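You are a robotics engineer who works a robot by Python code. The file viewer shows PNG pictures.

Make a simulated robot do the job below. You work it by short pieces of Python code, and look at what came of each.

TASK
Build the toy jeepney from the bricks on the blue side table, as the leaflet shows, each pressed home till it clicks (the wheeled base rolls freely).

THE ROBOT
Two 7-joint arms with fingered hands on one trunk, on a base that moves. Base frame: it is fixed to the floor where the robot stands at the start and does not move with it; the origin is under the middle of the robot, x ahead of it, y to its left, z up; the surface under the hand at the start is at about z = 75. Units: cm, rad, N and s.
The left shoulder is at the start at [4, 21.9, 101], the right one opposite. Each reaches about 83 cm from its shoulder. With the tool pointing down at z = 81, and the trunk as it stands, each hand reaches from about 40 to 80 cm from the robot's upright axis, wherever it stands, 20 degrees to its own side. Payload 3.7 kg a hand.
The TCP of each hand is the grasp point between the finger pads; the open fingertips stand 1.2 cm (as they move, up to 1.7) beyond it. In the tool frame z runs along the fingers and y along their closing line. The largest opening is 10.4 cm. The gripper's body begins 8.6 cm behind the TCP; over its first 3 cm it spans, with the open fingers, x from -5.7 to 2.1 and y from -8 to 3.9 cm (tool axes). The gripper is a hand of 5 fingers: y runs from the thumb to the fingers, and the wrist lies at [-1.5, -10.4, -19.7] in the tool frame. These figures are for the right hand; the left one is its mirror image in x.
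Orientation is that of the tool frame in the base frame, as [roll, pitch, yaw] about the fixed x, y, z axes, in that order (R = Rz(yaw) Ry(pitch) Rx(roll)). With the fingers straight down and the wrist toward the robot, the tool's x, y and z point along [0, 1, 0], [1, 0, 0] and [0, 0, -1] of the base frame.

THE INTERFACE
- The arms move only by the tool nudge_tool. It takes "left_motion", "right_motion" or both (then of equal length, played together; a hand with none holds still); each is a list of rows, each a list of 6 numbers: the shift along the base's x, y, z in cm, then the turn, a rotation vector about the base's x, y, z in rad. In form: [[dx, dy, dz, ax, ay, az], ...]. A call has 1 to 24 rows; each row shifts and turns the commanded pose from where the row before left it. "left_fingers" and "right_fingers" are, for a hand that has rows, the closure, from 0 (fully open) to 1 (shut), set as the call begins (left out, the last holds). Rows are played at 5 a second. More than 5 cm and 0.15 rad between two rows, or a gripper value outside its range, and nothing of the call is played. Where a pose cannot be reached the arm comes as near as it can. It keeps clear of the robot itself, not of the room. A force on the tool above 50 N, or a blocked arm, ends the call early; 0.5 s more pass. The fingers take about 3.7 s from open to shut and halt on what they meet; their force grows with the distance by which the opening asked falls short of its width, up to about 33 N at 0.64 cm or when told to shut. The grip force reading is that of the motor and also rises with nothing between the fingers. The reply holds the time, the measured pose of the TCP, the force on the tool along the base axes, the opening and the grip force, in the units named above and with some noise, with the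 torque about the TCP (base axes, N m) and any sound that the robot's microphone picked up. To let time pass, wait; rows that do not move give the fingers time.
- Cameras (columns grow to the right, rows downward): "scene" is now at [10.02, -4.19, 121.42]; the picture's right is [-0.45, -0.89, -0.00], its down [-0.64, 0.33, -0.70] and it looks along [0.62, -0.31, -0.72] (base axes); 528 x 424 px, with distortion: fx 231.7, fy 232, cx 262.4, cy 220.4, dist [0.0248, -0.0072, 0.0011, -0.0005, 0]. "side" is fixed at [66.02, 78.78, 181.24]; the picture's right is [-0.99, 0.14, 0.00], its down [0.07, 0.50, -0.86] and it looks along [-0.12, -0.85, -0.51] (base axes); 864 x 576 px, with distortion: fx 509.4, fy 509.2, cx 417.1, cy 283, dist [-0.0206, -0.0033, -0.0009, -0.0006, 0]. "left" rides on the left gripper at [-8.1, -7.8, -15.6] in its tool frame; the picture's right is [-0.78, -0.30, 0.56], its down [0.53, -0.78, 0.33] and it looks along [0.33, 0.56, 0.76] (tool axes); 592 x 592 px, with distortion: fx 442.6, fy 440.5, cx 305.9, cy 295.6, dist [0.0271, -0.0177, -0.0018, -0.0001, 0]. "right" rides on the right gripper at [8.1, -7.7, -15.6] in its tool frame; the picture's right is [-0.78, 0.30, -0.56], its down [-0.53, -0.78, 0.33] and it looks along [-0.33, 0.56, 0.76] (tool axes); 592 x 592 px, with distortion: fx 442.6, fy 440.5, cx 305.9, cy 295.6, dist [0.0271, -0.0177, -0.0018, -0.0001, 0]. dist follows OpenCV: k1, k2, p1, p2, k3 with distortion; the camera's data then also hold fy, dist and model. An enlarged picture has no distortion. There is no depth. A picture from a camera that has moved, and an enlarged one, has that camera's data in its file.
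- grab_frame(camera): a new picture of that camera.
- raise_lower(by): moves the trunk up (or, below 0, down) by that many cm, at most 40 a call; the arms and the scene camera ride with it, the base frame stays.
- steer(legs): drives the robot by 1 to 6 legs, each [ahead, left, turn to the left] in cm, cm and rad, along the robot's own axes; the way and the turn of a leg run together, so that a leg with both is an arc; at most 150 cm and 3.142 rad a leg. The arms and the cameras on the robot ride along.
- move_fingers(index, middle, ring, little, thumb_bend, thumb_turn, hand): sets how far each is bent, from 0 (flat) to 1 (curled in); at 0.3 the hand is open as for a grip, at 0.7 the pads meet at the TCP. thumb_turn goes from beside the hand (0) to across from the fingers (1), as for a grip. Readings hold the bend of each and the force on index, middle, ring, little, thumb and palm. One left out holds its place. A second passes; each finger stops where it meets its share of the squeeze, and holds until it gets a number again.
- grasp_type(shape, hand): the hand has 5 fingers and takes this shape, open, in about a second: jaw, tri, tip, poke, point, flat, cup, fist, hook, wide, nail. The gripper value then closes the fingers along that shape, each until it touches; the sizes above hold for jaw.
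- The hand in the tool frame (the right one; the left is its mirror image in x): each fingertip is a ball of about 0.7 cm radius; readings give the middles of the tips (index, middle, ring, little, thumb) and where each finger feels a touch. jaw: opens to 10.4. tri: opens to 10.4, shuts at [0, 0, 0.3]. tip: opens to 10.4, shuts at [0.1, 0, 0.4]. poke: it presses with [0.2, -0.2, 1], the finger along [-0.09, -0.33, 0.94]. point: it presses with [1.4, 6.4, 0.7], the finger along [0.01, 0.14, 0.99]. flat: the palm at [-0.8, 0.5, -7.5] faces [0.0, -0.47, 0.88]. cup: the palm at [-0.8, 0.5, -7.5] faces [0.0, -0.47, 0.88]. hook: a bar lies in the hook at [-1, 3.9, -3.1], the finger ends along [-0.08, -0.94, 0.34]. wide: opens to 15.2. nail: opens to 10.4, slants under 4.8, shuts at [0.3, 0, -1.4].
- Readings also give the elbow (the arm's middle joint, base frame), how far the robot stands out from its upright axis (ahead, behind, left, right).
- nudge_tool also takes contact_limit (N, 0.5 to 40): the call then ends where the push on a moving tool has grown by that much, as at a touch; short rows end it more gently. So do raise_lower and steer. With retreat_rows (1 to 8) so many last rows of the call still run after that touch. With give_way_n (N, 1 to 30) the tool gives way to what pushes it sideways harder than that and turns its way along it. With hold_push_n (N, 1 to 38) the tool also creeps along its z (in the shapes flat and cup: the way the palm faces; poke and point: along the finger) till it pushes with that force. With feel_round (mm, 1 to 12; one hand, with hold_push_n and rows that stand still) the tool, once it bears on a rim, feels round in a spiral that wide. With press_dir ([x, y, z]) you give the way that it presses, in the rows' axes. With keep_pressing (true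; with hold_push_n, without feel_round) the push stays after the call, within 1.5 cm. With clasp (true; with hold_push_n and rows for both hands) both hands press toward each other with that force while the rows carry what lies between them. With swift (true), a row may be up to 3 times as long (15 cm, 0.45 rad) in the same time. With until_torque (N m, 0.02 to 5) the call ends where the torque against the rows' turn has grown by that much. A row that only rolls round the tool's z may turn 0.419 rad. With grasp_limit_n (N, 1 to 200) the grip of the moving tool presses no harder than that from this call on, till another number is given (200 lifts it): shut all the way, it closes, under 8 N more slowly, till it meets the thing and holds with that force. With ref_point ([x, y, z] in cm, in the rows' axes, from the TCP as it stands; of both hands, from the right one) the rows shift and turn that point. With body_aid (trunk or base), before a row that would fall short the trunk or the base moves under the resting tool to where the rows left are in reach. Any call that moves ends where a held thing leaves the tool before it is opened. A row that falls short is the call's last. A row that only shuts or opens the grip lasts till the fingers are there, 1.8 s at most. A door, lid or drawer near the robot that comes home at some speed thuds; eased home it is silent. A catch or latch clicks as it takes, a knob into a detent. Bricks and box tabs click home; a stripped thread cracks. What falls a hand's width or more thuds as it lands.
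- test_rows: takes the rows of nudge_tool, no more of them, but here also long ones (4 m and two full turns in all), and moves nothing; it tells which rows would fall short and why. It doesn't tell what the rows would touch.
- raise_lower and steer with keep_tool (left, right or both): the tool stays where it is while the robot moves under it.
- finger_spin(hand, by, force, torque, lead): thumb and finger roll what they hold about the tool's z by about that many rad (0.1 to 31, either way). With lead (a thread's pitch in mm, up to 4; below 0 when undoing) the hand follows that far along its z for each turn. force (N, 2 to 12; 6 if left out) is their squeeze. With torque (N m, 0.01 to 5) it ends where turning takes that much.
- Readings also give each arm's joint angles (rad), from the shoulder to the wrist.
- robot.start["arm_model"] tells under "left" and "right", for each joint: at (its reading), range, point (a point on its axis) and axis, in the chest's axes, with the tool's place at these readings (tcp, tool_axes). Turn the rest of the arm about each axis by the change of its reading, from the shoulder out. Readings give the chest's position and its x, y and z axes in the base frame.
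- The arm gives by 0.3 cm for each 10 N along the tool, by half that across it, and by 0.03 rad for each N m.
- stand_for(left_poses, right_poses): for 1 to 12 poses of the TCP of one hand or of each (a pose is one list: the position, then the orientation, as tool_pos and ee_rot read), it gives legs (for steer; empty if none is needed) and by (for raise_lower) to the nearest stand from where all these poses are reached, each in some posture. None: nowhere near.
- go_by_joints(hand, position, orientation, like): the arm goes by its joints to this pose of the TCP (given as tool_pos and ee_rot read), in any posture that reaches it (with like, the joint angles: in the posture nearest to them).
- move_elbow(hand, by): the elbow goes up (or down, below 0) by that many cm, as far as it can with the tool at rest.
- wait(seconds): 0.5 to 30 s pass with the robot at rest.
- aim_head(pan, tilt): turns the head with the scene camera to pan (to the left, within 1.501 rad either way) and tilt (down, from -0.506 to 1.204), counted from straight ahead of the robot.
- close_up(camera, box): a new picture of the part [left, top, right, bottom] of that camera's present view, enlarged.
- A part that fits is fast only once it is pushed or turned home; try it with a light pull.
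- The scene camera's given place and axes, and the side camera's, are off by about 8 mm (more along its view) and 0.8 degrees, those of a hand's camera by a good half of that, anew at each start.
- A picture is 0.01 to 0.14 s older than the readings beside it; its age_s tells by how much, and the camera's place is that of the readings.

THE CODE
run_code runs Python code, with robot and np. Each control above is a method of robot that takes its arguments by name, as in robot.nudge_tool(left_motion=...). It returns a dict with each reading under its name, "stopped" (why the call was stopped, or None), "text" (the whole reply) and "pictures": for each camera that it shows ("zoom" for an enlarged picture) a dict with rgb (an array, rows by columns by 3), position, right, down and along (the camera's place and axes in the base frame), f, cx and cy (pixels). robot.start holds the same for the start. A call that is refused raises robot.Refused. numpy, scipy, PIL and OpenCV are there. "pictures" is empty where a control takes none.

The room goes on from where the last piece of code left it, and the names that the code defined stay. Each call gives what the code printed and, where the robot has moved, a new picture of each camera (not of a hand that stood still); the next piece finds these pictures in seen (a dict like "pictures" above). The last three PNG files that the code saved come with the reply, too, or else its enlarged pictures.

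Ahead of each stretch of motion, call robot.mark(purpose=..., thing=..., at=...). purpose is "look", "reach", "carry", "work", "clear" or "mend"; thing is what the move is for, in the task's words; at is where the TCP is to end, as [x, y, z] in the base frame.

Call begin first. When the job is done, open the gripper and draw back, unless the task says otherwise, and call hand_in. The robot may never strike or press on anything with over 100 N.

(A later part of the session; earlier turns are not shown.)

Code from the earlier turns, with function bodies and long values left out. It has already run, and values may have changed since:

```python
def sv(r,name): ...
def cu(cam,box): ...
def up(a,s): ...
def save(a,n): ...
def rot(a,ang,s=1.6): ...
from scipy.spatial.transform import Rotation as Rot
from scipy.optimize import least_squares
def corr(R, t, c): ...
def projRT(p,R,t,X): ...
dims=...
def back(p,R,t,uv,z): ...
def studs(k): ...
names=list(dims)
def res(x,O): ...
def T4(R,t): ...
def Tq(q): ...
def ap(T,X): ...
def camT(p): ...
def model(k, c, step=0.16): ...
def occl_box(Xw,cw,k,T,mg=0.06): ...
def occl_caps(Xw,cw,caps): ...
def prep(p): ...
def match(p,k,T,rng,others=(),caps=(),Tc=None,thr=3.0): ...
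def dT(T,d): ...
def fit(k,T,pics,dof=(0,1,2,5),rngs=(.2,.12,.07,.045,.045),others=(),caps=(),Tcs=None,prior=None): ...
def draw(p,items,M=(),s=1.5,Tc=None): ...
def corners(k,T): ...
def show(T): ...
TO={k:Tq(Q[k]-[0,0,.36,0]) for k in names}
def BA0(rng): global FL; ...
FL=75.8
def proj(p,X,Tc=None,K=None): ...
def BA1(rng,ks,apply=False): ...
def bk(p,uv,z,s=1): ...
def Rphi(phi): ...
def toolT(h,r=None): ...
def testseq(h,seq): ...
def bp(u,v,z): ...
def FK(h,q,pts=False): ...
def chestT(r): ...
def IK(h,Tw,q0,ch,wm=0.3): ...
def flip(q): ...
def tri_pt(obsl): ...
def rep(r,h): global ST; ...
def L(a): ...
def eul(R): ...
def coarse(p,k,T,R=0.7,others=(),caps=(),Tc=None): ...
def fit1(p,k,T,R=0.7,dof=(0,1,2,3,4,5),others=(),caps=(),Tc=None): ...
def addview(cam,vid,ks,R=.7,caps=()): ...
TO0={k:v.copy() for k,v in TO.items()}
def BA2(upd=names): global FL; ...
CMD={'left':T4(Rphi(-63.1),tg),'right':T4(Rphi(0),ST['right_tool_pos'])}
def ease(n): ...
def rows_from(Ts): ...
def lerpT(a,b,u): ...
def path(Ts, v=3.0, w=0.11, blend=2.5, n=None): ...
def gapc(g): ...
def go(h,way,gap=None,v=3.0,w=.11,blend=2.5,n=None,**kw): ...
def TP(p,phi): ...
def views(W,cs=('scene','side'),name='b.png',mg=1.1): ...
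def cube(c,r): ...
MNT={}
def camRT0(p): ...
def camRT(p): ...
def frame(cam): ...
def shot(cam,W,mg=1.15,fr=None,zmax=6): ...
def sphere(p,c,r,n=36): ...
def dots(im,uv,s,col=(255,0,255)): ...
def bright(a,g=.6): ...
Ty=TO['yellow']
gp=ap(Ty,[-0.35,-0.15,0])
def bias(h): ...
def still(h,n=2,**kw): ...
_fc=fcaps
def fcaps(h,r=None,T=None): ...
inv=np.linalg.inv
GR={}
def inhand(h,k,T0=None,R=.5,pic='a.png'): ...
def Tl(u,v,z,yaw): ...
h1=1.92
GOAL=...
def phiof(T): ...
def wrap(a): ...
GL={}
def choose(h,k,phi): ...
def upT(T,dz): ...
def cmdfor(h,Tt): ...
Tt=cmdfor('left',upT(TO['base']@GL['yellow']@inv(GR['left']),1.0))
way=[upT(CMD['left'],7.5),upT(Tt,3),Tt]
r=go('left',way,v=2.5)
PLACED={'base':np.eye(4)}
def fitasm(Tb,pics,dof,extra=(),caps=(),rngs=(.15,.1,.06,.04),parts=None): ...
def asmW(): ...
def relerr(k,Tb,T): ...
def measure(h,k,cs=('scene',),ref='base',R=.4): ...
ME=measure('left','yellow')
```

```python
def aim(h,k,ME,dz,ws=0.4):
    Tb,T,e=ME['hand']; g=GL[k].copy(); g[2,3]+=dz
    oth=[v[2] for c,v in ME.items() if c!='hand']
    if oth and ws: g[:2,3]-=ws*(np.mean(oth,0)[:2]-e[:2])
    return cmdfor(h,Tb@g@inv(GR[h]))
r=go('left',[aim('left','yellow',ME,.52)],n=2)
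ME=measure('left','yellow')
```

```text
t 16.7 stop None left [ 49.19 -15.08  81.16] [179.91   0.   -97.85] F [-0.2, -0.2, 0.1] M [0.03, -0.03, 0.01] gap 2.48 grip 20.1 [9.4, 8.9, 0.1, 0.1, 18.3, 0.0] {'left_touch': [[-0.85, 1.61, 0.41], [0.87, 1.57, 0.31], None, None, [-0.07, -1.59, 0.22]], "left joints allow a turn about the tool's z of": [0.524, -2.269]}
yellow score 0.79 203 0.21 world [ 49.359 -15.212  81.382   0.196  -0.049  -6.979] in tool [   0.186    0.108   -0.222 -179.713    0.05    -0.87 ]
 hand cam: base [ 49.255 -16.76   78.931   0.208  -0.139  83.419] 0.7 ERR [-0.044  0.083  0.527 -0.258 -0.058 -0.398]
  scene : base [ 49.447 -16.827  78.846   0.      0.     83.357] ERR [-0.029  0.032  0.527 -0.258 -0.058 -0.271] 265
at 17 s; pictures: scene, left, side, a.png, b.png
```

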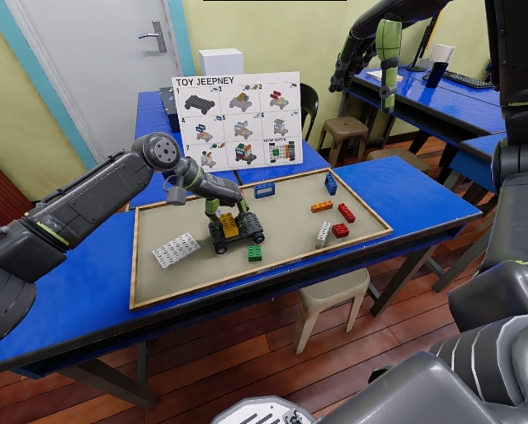

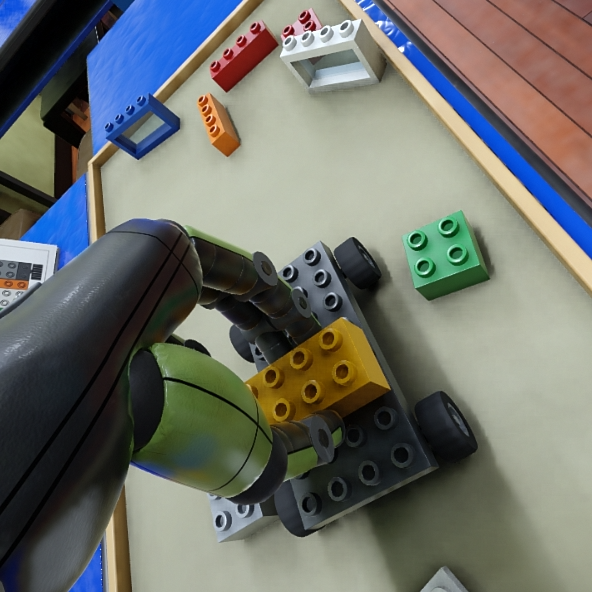

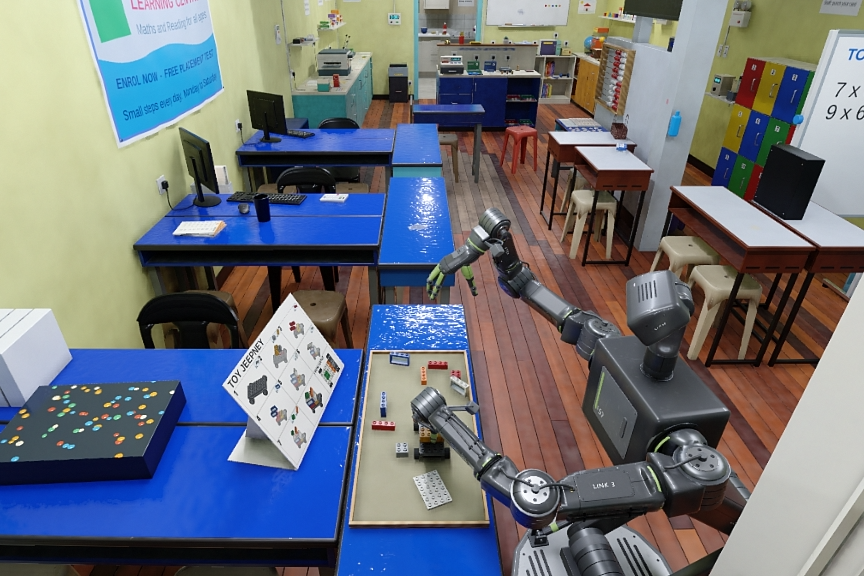

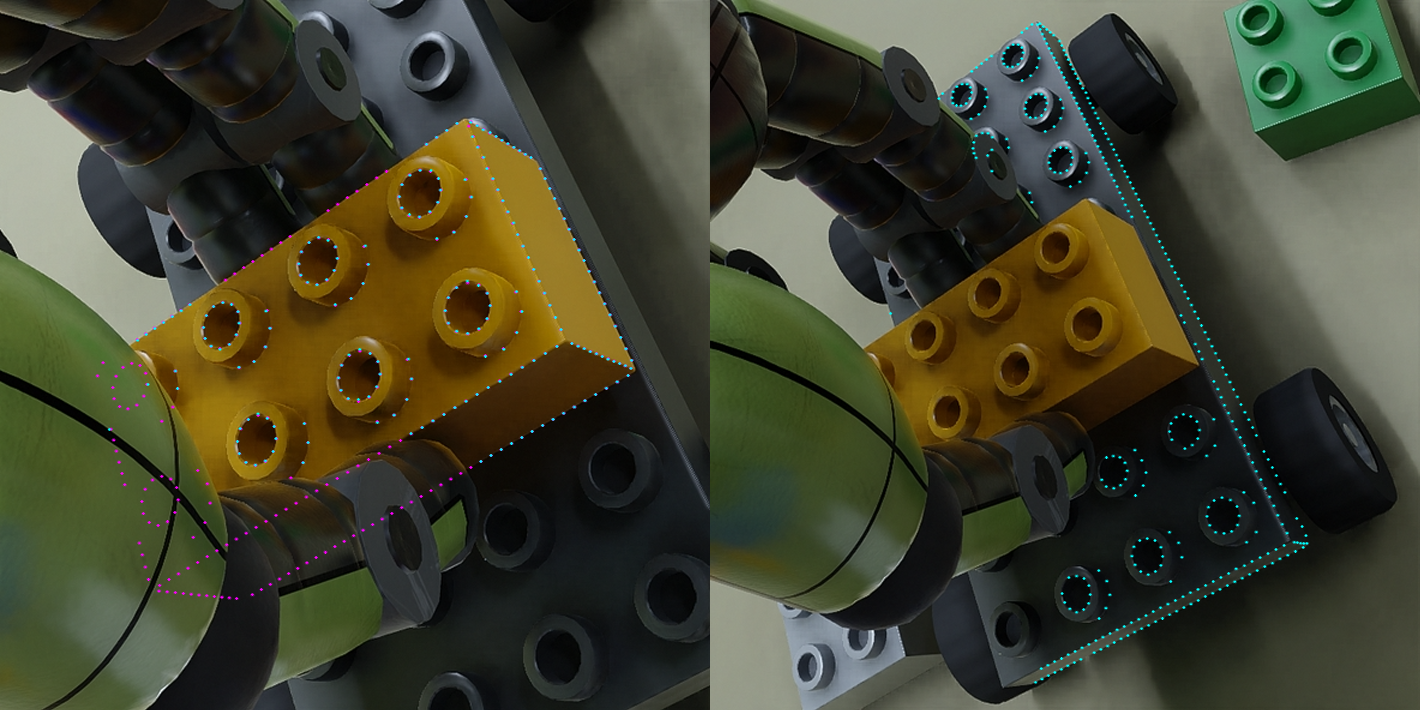

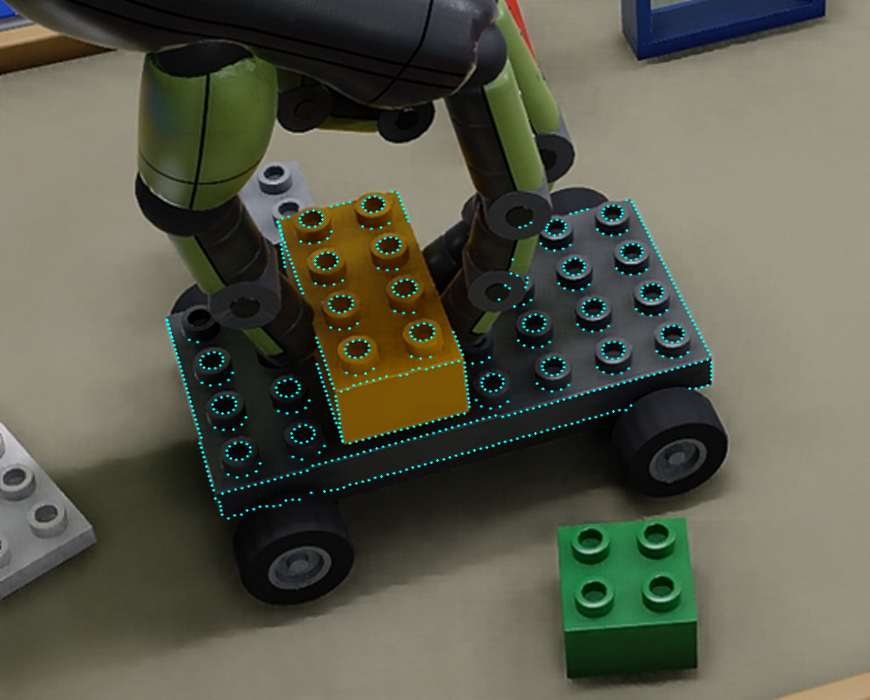

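```python
robot.mark(purpose='work',thing='yellow 2x4 brick',at=L(toolT('left')[:3,3]-[0,0,.53]))
def rows_go(h,rows,**kw):
    r=rep(robot.nudge_tool(**{h+'_motion':L(rows)},**kw),h)
    if r['stopped'] or 'hold_push_n' in kw: CMD[h]=toolT(h)
    else:
        for w in rows: CMD[h]=dT(CMD[h],np.array(w))
    return r
d=TO['base'][:3,:3]@np.array([.025,-.04,0])
rows=[[d[0],d[1],-.08,0,0,.003]]+[[0,0,-.12,0,0,0]]*8
r=rows_go('left',rows,contact_limit=16); print(r['text'][:900])
ME=measure('left','yellow')
```

```text
t 18.7 stop None left [ 49.28 -15.17  80.92] [179.45  -0.11 -97.39] F [2.2, -0.7, 11.5] M [0.0, 0.0, -0.01] gap 2.56 grip 19.7 [9.7, 10.0, 0.1, 0.0, 19.7, 0.0] {'left_touch': [[-0.85, 1.71, 0.45], [0.78, 1.55, 0.36], None, None, [-0.09, -1.59, 0.29]], "left joints allow a turn about the tool's z of": [0.524, -2.269]}
clock: 18.7
left_tool_pos: [49.28, -15.17, 80.92]
left_ee_rot: [3.132, -0.002, -0.129]
left_contact_force: [2.2, -0.7, 11.5]
left_moment: [0.0, 0.0, -0.01]
left_finger_gap: 2.56
left_grip_force: 19.7
left_shape: tri
left_bend: [0.6, 0.6, 1.0, 1.0, 0.6, 1.0]
left_finger forces: [9.7, 10.0, 0.1, 0.0, 19.7, 0.0]
left_fingertips: [[-0.89, 2.01, 0.44], [0.77, 2.0, 0.39], [2.51, -0.37, -6.64], [3.69, -0.58, -7.13], [-0.12, -2.07, 0.29]]
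left_touch: [[-0.85, 1.71, 0.45], [0.78, 1.55, 0.36], -, -, [-0.09, -1.59, 0.29]]
left_joint angles: [1.419, -0.024, -1.309, 1.042, 1.721, -1.206, -0.721]
left_elbow: [35.26, 19.38, 96.85]
right_tool_pos: [40.18, -37.67, 108.84]
right_ee_rot: [3.141, -0.001, 1.572]
right_contact_force: [0.0, -1.0, 0.2]
right_moment: [0.06, 0.0, 0.01]
right_finger_gap: 10.37
right_grip_force: 0.0
right_shape: jaw
right_bend: [0.3, 0.3, 0.3, 0.3, 0.3, 0.97]
right_finger forces: [
yellow score 0.77 204 0.22 world [ 49.46  -15.299  81.237  -0.171  -0.49   -6.656] in tool [   0.195    0.108   -0.315 -179.619    0.382   -0.731]
 hand cam: base [ 49.273 -16.87   79.034   0.241   0.041  83.352] 0.75 ERR [-0.02   0.005  0.284 -0.731  0.129 -0.009]
  scene : base [ 49.448 -16.957  78.846   0.      0.     83.389] ERR [-0.006 -0.042  0.284 -0.731  0.128  0.127] 262
at 19 s; pictures: scene, left, side, a.png, b.png
```

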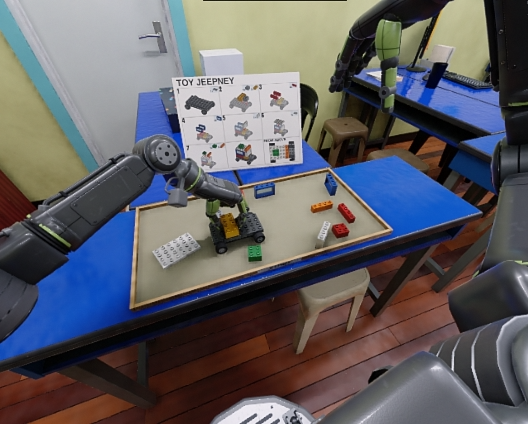

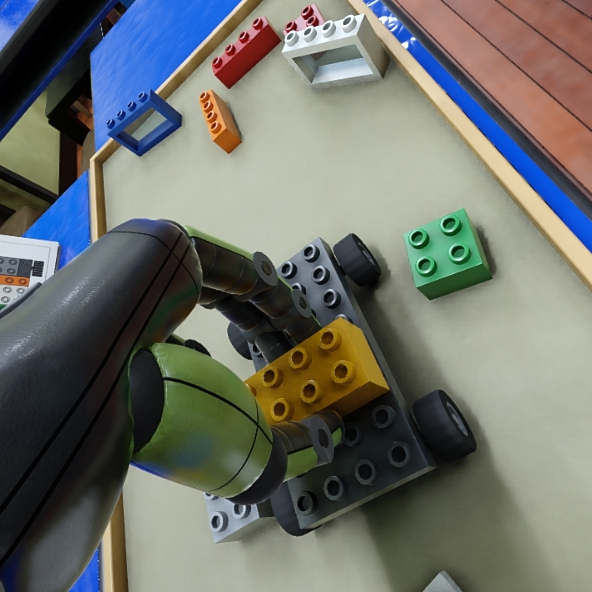

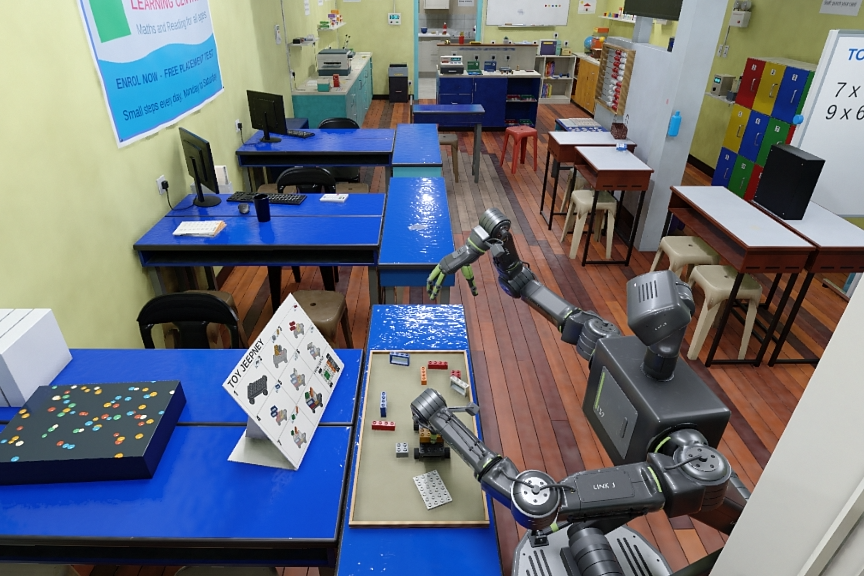

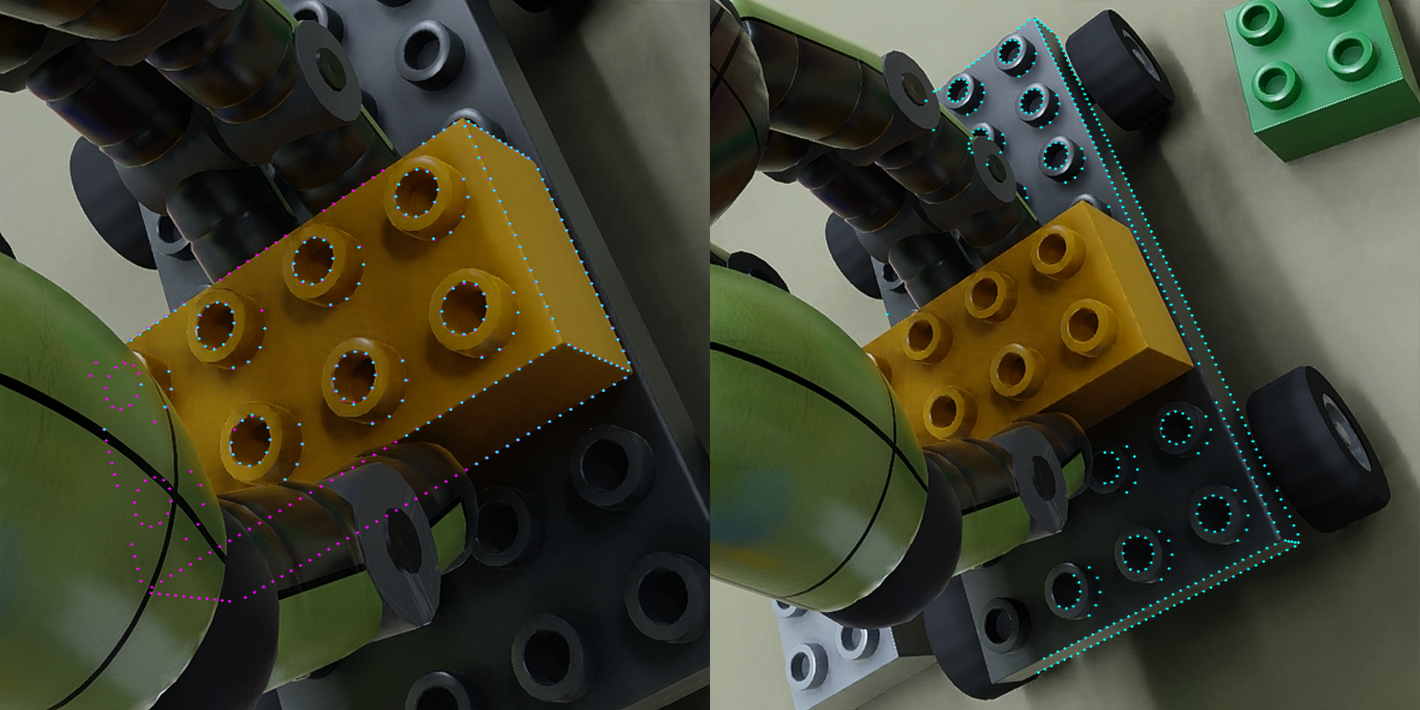

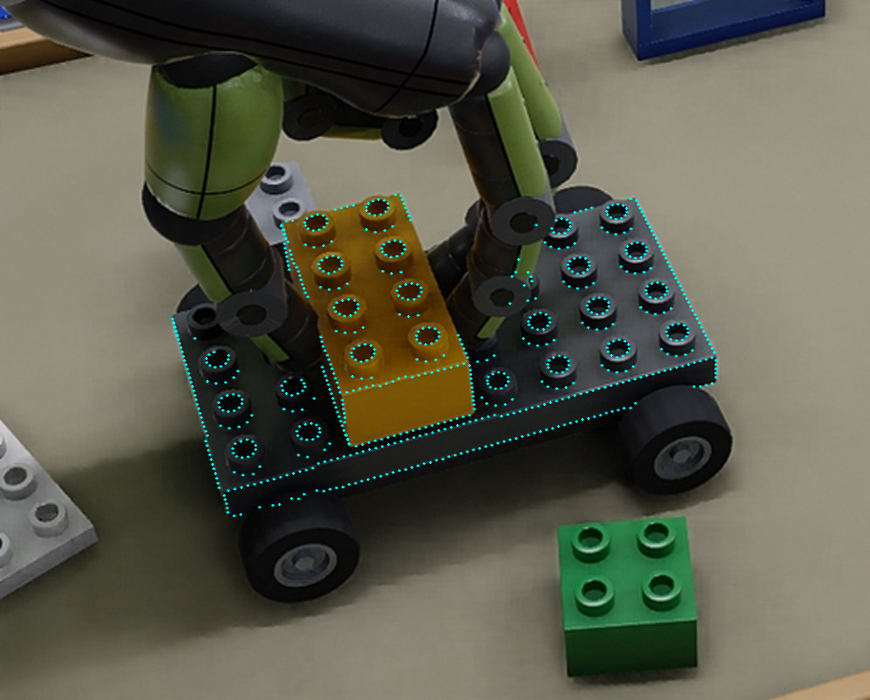

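```python
r=rows_go('left',[[-.03,.015,-.15,0,0,0]]*5,contact_limit=16); print(r['text'][:300])
ME=measure('left','yellow')
```

```text
t 20.1 stop None left [ 49.17 -15.33  80.52] [179.16  -0.17 -97.16] F [1.4, -0.3, 21.6] M [0.0, -0.03, 0.03] gap 2.65 grip 20.4 [10.4, 12.3, 0.1, 0.0, 22.6, 0.0] {'left_touch': [[-0.95, 1.62, 0.35], [0.82, 1.61, 0.38], None, None, [-0.04, -1.58, 0.3]], "left joints allow a turn about the tool's z of": [0.524, -2.443]}
clock: 20.1
left_tool_pos: [49.17, -15.33, 80.52]
left_ee_rot: [3.127, -0.003, -0.125]
left_contact_force: [1.4, -0.3, 21.6]
left_moment: [0.0, -0.03, 0.03]
left_finger_gap: 2.65
left_grip_force: 20.4
left_shape: tri
left_bend: [0.6, 0.61, 1.0, 1.0, 0.59, 1.0]
left_finger forces: [10.4, 12.3, 0.1, 0
yellow score 0.65 204 0.21 world [ 49.37  -15.46   80.94   -0.417  -2.919  -6.542] in tool [   0.216    0.11    -0.418 -179.578    2.756   -0.579]
 hand cam: base [ 49.266 -17.046  78.891   0.337   0.022  83.529] 0.63 ERR [-0.013  0.088  0.13  -3.256  0.397 -0.083]
  scene : base [ 49.421 -17.045  78.846   0.      0.     83.462] ERR [ 0.     0.025  0.13  -3.256  0.394  0.01 ] 237
at 20 s; pictures: scene, side, a.png, b.png
```

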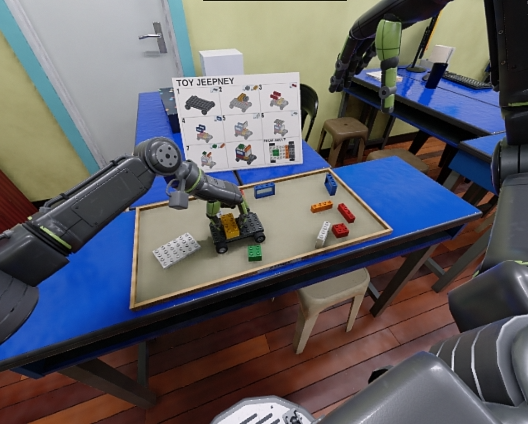

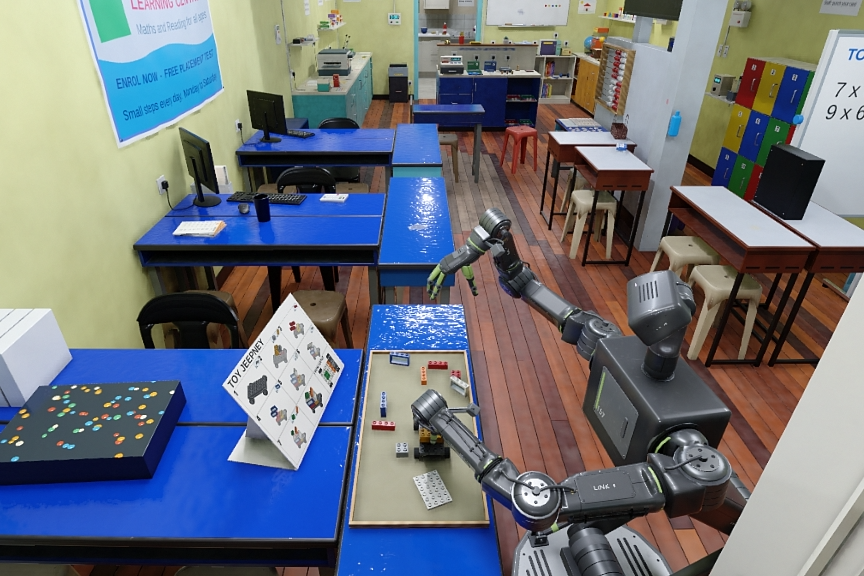

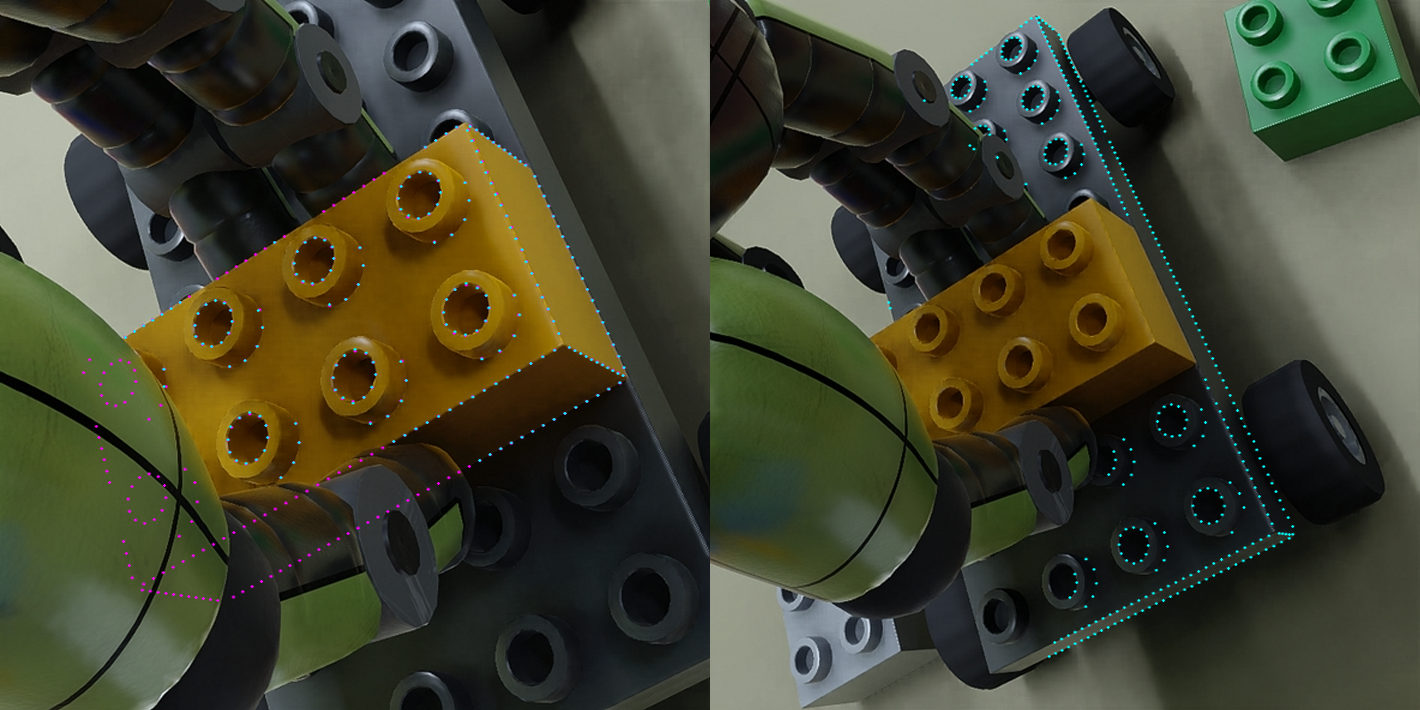

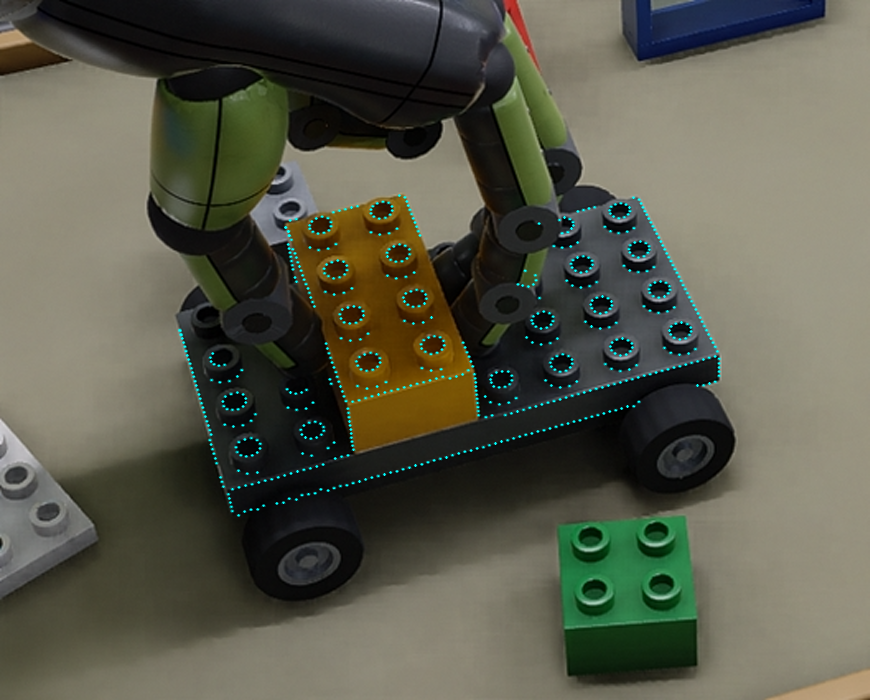

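```python
u=TO['base'][:3,0]
r=rows_go('left',[np.r_[0,.015,-.14,u*.010]]*4,contact_limit=12); print(r['text'][:200])
ME=measure('left','yellow')
```

```text
t 21.3 stop None left [ 49.22 -15.22  80.59] [179.11   1.83 -97.1 ] F [2.9, 0.3, 28.9] M [0.16, -0.02, 0.04] gap 2.73 grip 19.8 [10.8, 12.9, 0.0, 0.0, 27.9, 0.0] {'left_touch': [[-0.83, 1.65, 0.26], [0.8, 1.64, 0.24], None, None, [-0.1, -1.67, 0.38]], "left joints allow a turn about the tool's z of": [0.524, -2.269]}
clock: 21.3
left_tool_pos: [49.22, -15.22, 80.59]
left_ee_rot: [3.126, 0.032, -0.124]
left_contact_force: [2.9, 0.3, 28.9]
left_moment: [0.16, -0.02, 0.04]
left_finger_gap: 2.73
left_grip_force: 19.8

yellow score 0.73 205 0.2 world [ 49.428 -15.372  81.058  -0.22   -2.472  -6.625] in tool [   0.21     0.132   -0.473 -179.34     4.312   -0.413]
 hand cam: base [ 49.304 -16.948  79.041   0.31   -0.029  83.428] 0.77 ERR [-0.018  0.068  0.096 -2.782  0.25  -0.058]
  scene : base [ 49.432 -16.992  78.846   0.      0.     83.424] ERR [-0.008  0.025  0.096 -2.782  0.247  0.068] 246
at 21 s; pictures: scene, side, a.png, b.png
```

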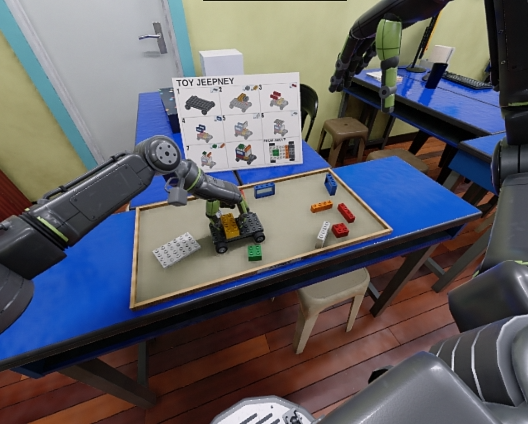

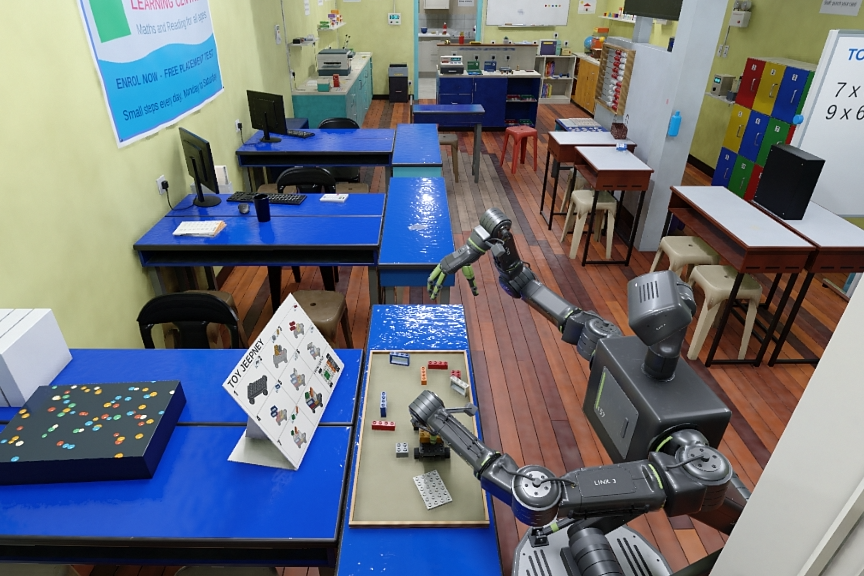

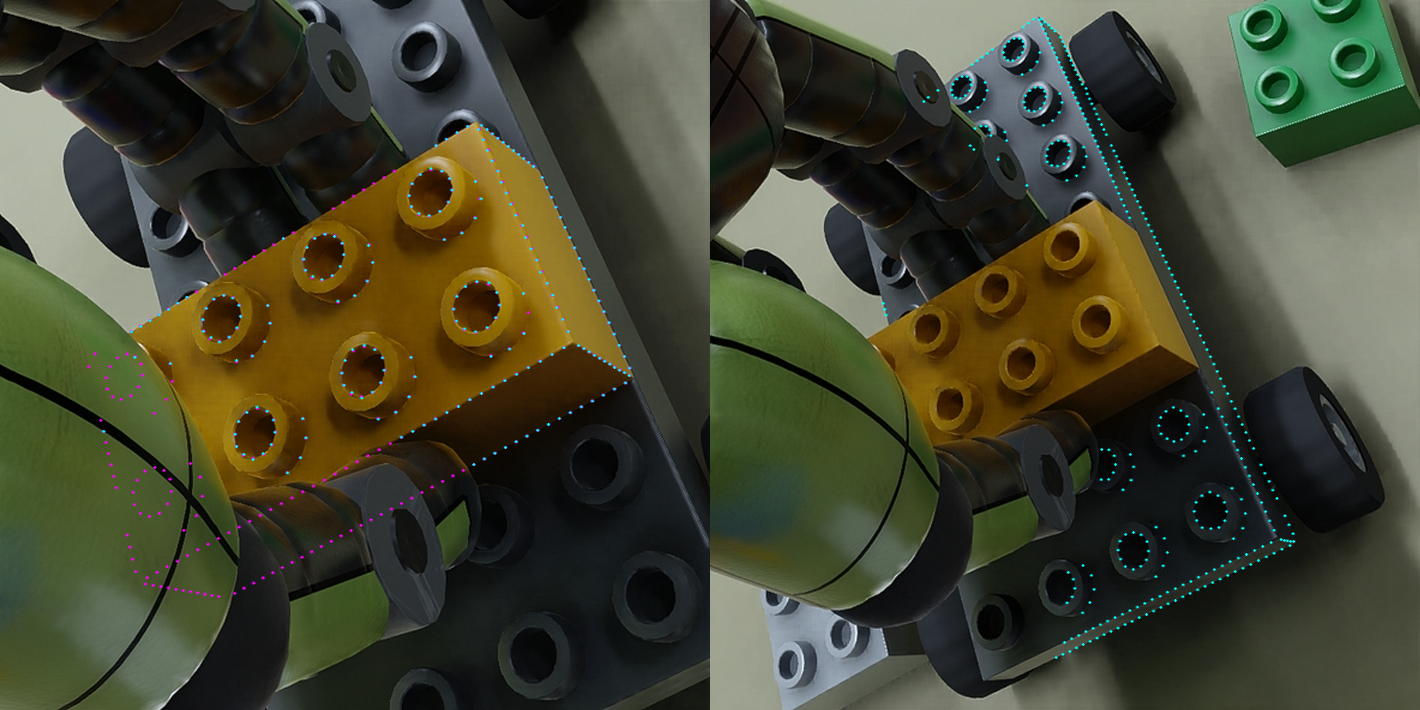

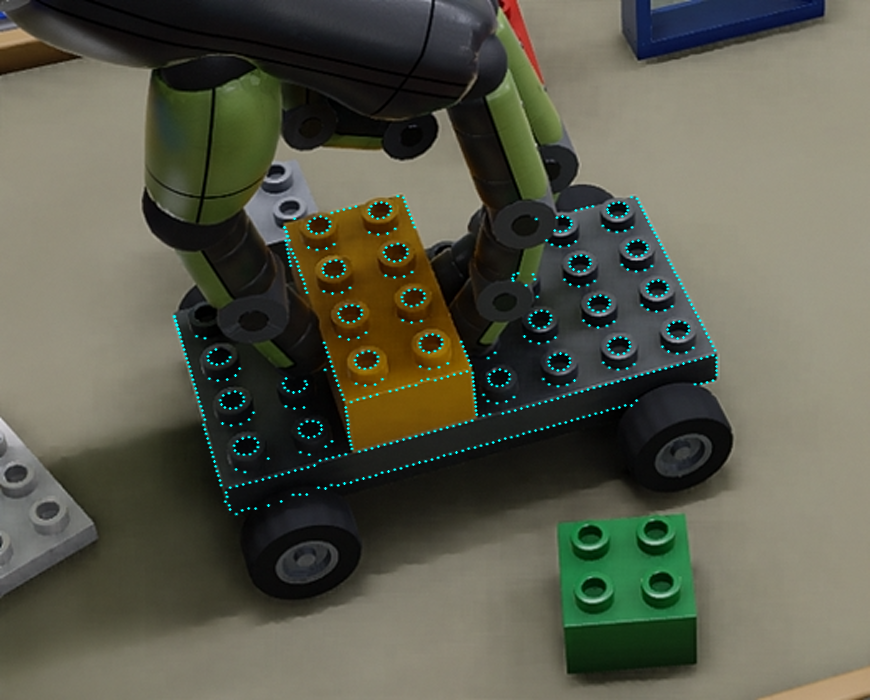

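```python
print(show(CMD['left']))
r=rows_go('left',[np.r_[0.02,-.06,.58,-u*.0133]]*3)
r=still('left',1,left_fingers=gapc(4.1))
r=go('left',[upT(CMD['left'],2.4)],n=3)
def look(k,cs=('scene',),h=None,dof=range(6)):
    caps=fcaps('left')+fcaps('right'); ims=[]
    for c in cs:
        q=shot(c,np.vstack([asmW(),corners(k,TO['base']@GL[k])]),1.05); Tb0=TO['base']
        Tb0,s=coarse(q,'base',Tb0,.5,[(k,Tb0@GL[k])]+[(k2,Tb0@T2) for k2,T2 in PLACED.items() if k2 not in('base',k)],caps)
        if c not in MNT:
            cw=camT(q)[:3,3]; d=Tb0[:3,3]-cw; Tb0[:3,3]=cw+d*(TO['base'][2,3]-cw[2])/d[2]
        Tb,M=fitasm(Tb0,[q],range(6) if c in MNT else (0,1,5),[(k,Tb0@GL[k])],caps,parts=[x for x in PLACED if x!=k])
        if c=='scene': TO['base']=Tb
        T2,M2=fit(k,Tb@GL[k],[q],dof,(.25,.15,.1,.06,.05),[(k2,Tb@Tx) for k2,Tx in PLACED.items() if k2!=k],caps)
        print(' ',c,'base',show(Tb),'ERR',relerr(k,Tb,T2),len(M2[0]['off'])); ims.append(draw(q,[],M+M2,700/q['rgb'].shape[0])[:700])
    save(np.hstack(ims),'b.png')
look('yellow',('scene','left'))
```

```text
[ 49.182 -14.936  78.743 179.831   2.286  -7.429]
t 22.2 stop None left [ 49.21 -15.37  80.64] [179.74   0.06 -97.22] F [-1.3, 0.0, 1.9] M [-0.01, -0.06, 0.01] gap 2.66 grip 20.5 [9.7, 9.8, 0.0, 0.0, 19.2, 0.1] {'left_touch': [[-0.92, 1.61, 0.38], [0.84, 1.51, 0.24], None, None, [-0.05, -1.59, 0.28]], "left joints allow a turn about the tool's z of": [0.524, -2.269]}
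t 23.4 stop None left [ 49.24 -15.23  80.67] [179.85   0.17 -97.22] F [-0.5, -0.2, -0.4] M [0.02, -0.03, 0.0] gap 4.17 grip 0.1 [0.0, 0.1, 0.1, 0.0, 0.0, 0.0] {'left_mean force': [-0.6, 0.18, 0.85], 'right_mean force': [-0.1, -0.09, 0.21], "left joints allow a turn about the tool's z of": [0.524, -2.269]}
t 24.5 stop None left [ 49.28 -15.01  82.87] [179.85   0.06 -97.22] F [0.6, -0.2, -0.5] M [0.0, 0.01, 0.03] gap 4.17 grip 0.1 [0.0, 0.0, 0.1, 0.0, 0.0, 0.0] {"left joints allow a turn about the tool's z of": [0.524, -2.269]}
  scene base [ 49.439 -16.935  78.846   0.      0.     83.398] ERR [ 0.023  0.239  0.311 -1.961 -0.096  0.031] 319
  left base [ 49.369 -16.743  78.971   0.192  -0.089  83.509] ERR [-0.013  0.077  0.113 -2.7    0.095 -0.015] 229
at 24 s; pictures: scene, left, side, b.png
```

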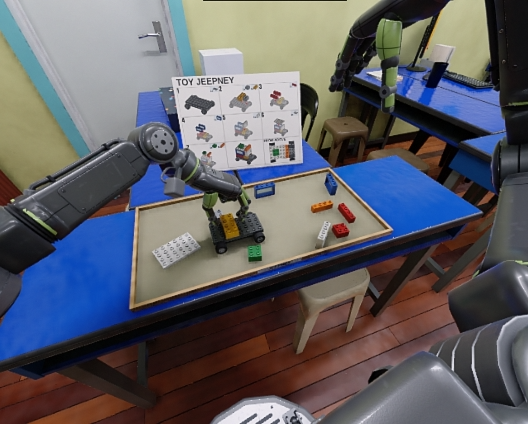

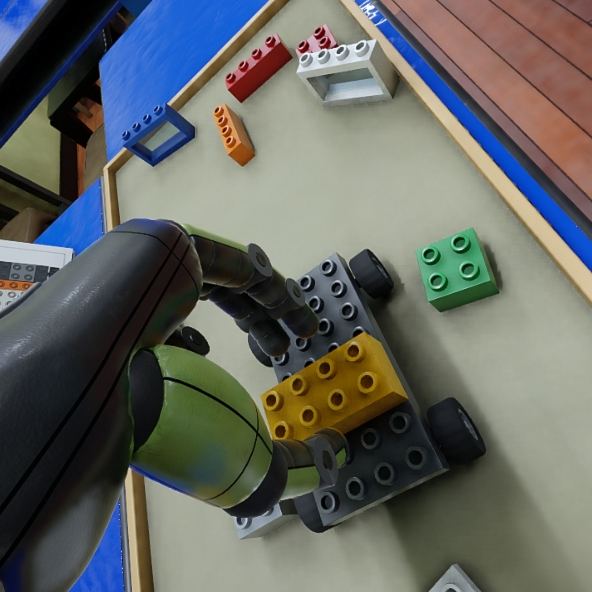

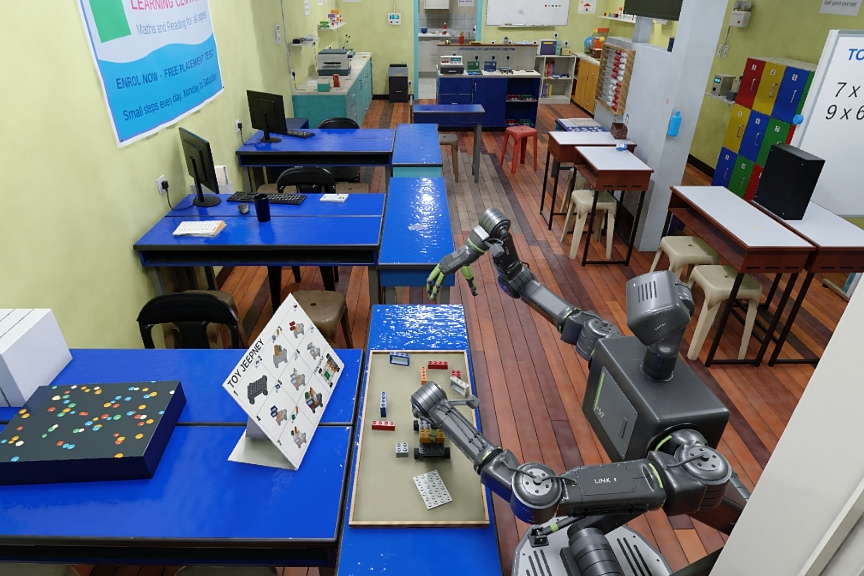

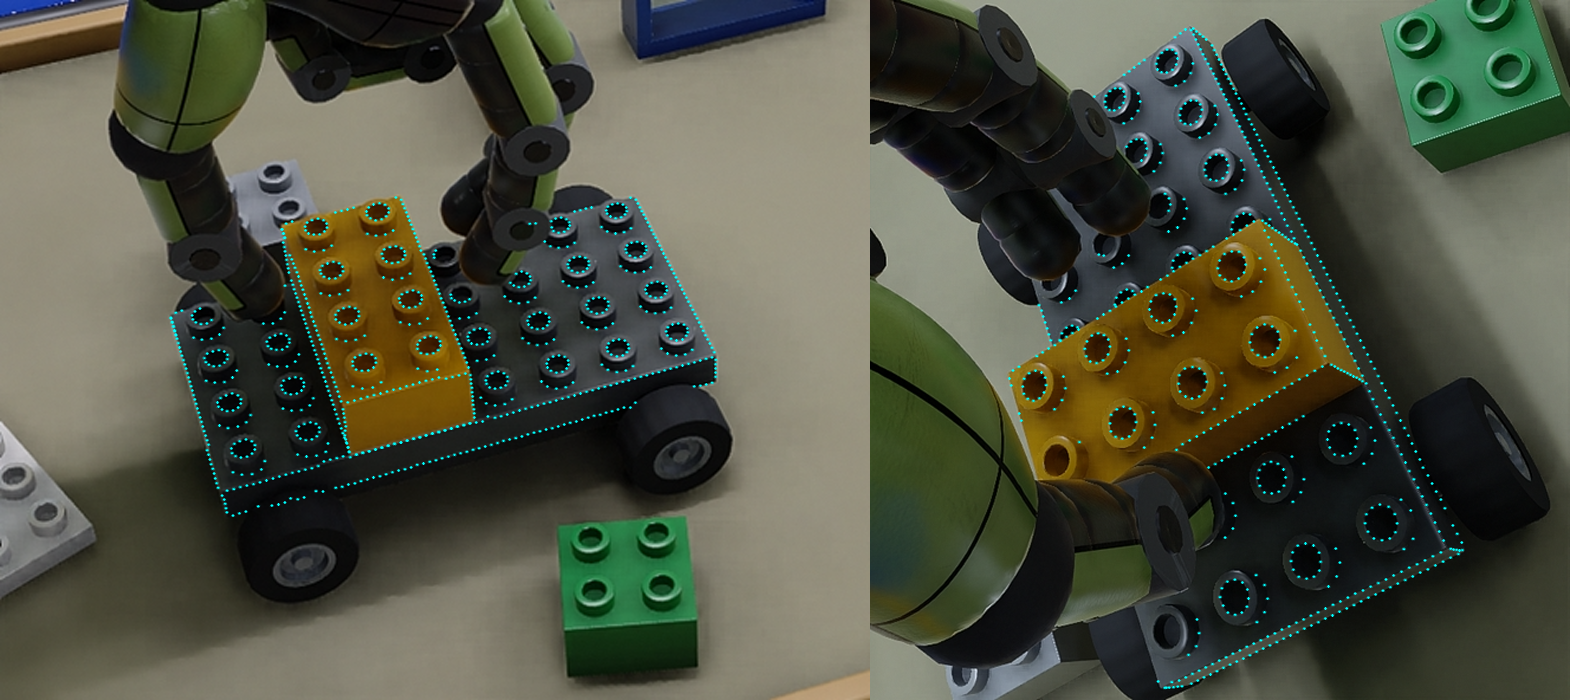

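```python
pp=ap(TO['base'],[1.6,-1.6,0]); 
robot.mark(purpose='work',thing='yellow 2x4 brick',at=L([pp[0],pp[1],82.2]))
r=go('left',[TP([pp[0]-.1,pp[1]+.15,82.9],-96.6)],gap=0,n=6,grasp_limit_n=12); print(r['left_fingertips'])
r=rows_go('left',[[-.02,.03,-.22,0,0,0]]*10,contact_limit=24); print(r['text'][:200])
look('yellow',('scene','left'))
```

```text
t 26.1 stop None left [ 51.15 -15.61  82.86] [179.91   0.17 -96.76] F [0.6, -0.1, -0.1] M [-0.01, 0.01, -0.01] gap 0.56 grip 0.0 [0.1, 0.1, 0.1, 0.0, 0.1, 0.0] {"left joints allow a turn about the tool's z of": [0.349, -2.269]}
[[-0.85, 0.55, 0.56], [0.88, 0.97, 0.42], [2.58, -0.77, -5.52], [3.67, -0.89, -6.18], [-0.03, -1.3, 0.31]]
t 28.9 stop stopped in row 10 (left hand): the force on the tool changed by as much as was asked; the commanded pose now lies on the row's line, as far along as the tool got left [ 50.92 -15.42  82.33] [179.85  -0.17 -96.76] F [0.3, 0.3, 3.5] M [0.01, -0.02, 0.03] gap 0.0 grip 11.9 [0.1, 0.0, 0.0, 0.1, 0.1, 0.1] {"left joints allow a turn about the tool's z of": [0.349, -2.269], 'stopped in row 10 (left hand)': "the force on the tool changed by as much as was asked; the commanded pose now lies on the row's line, as far along as the tool got"}
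clock: 28.9
left_tool_pos: [50.92, -15.42, 82.33]
left_ee_rot: [3.139, -0.003, -0.118]
left_contact_force: [0.3, 0.3, 3.5]
left_moment: [0.01, -0.02, 0.03]
left_finger_gap: 0.0
left_grip_force: 11.9
l
  scene base [ 49.518 -16.423  78.846   0.      0.     83.355] ERR [-0.039  0.148  0.228 -0.347 -2.042  0.177] 248
  left base [ 49.31  -16.377  78.993   0.174  -0.106  83.344] ERR [-0.074 -0.001  0.024 -0.259 -1.781  0.076] 222
at 30 s; pictures: scene, left, side, b.png
```

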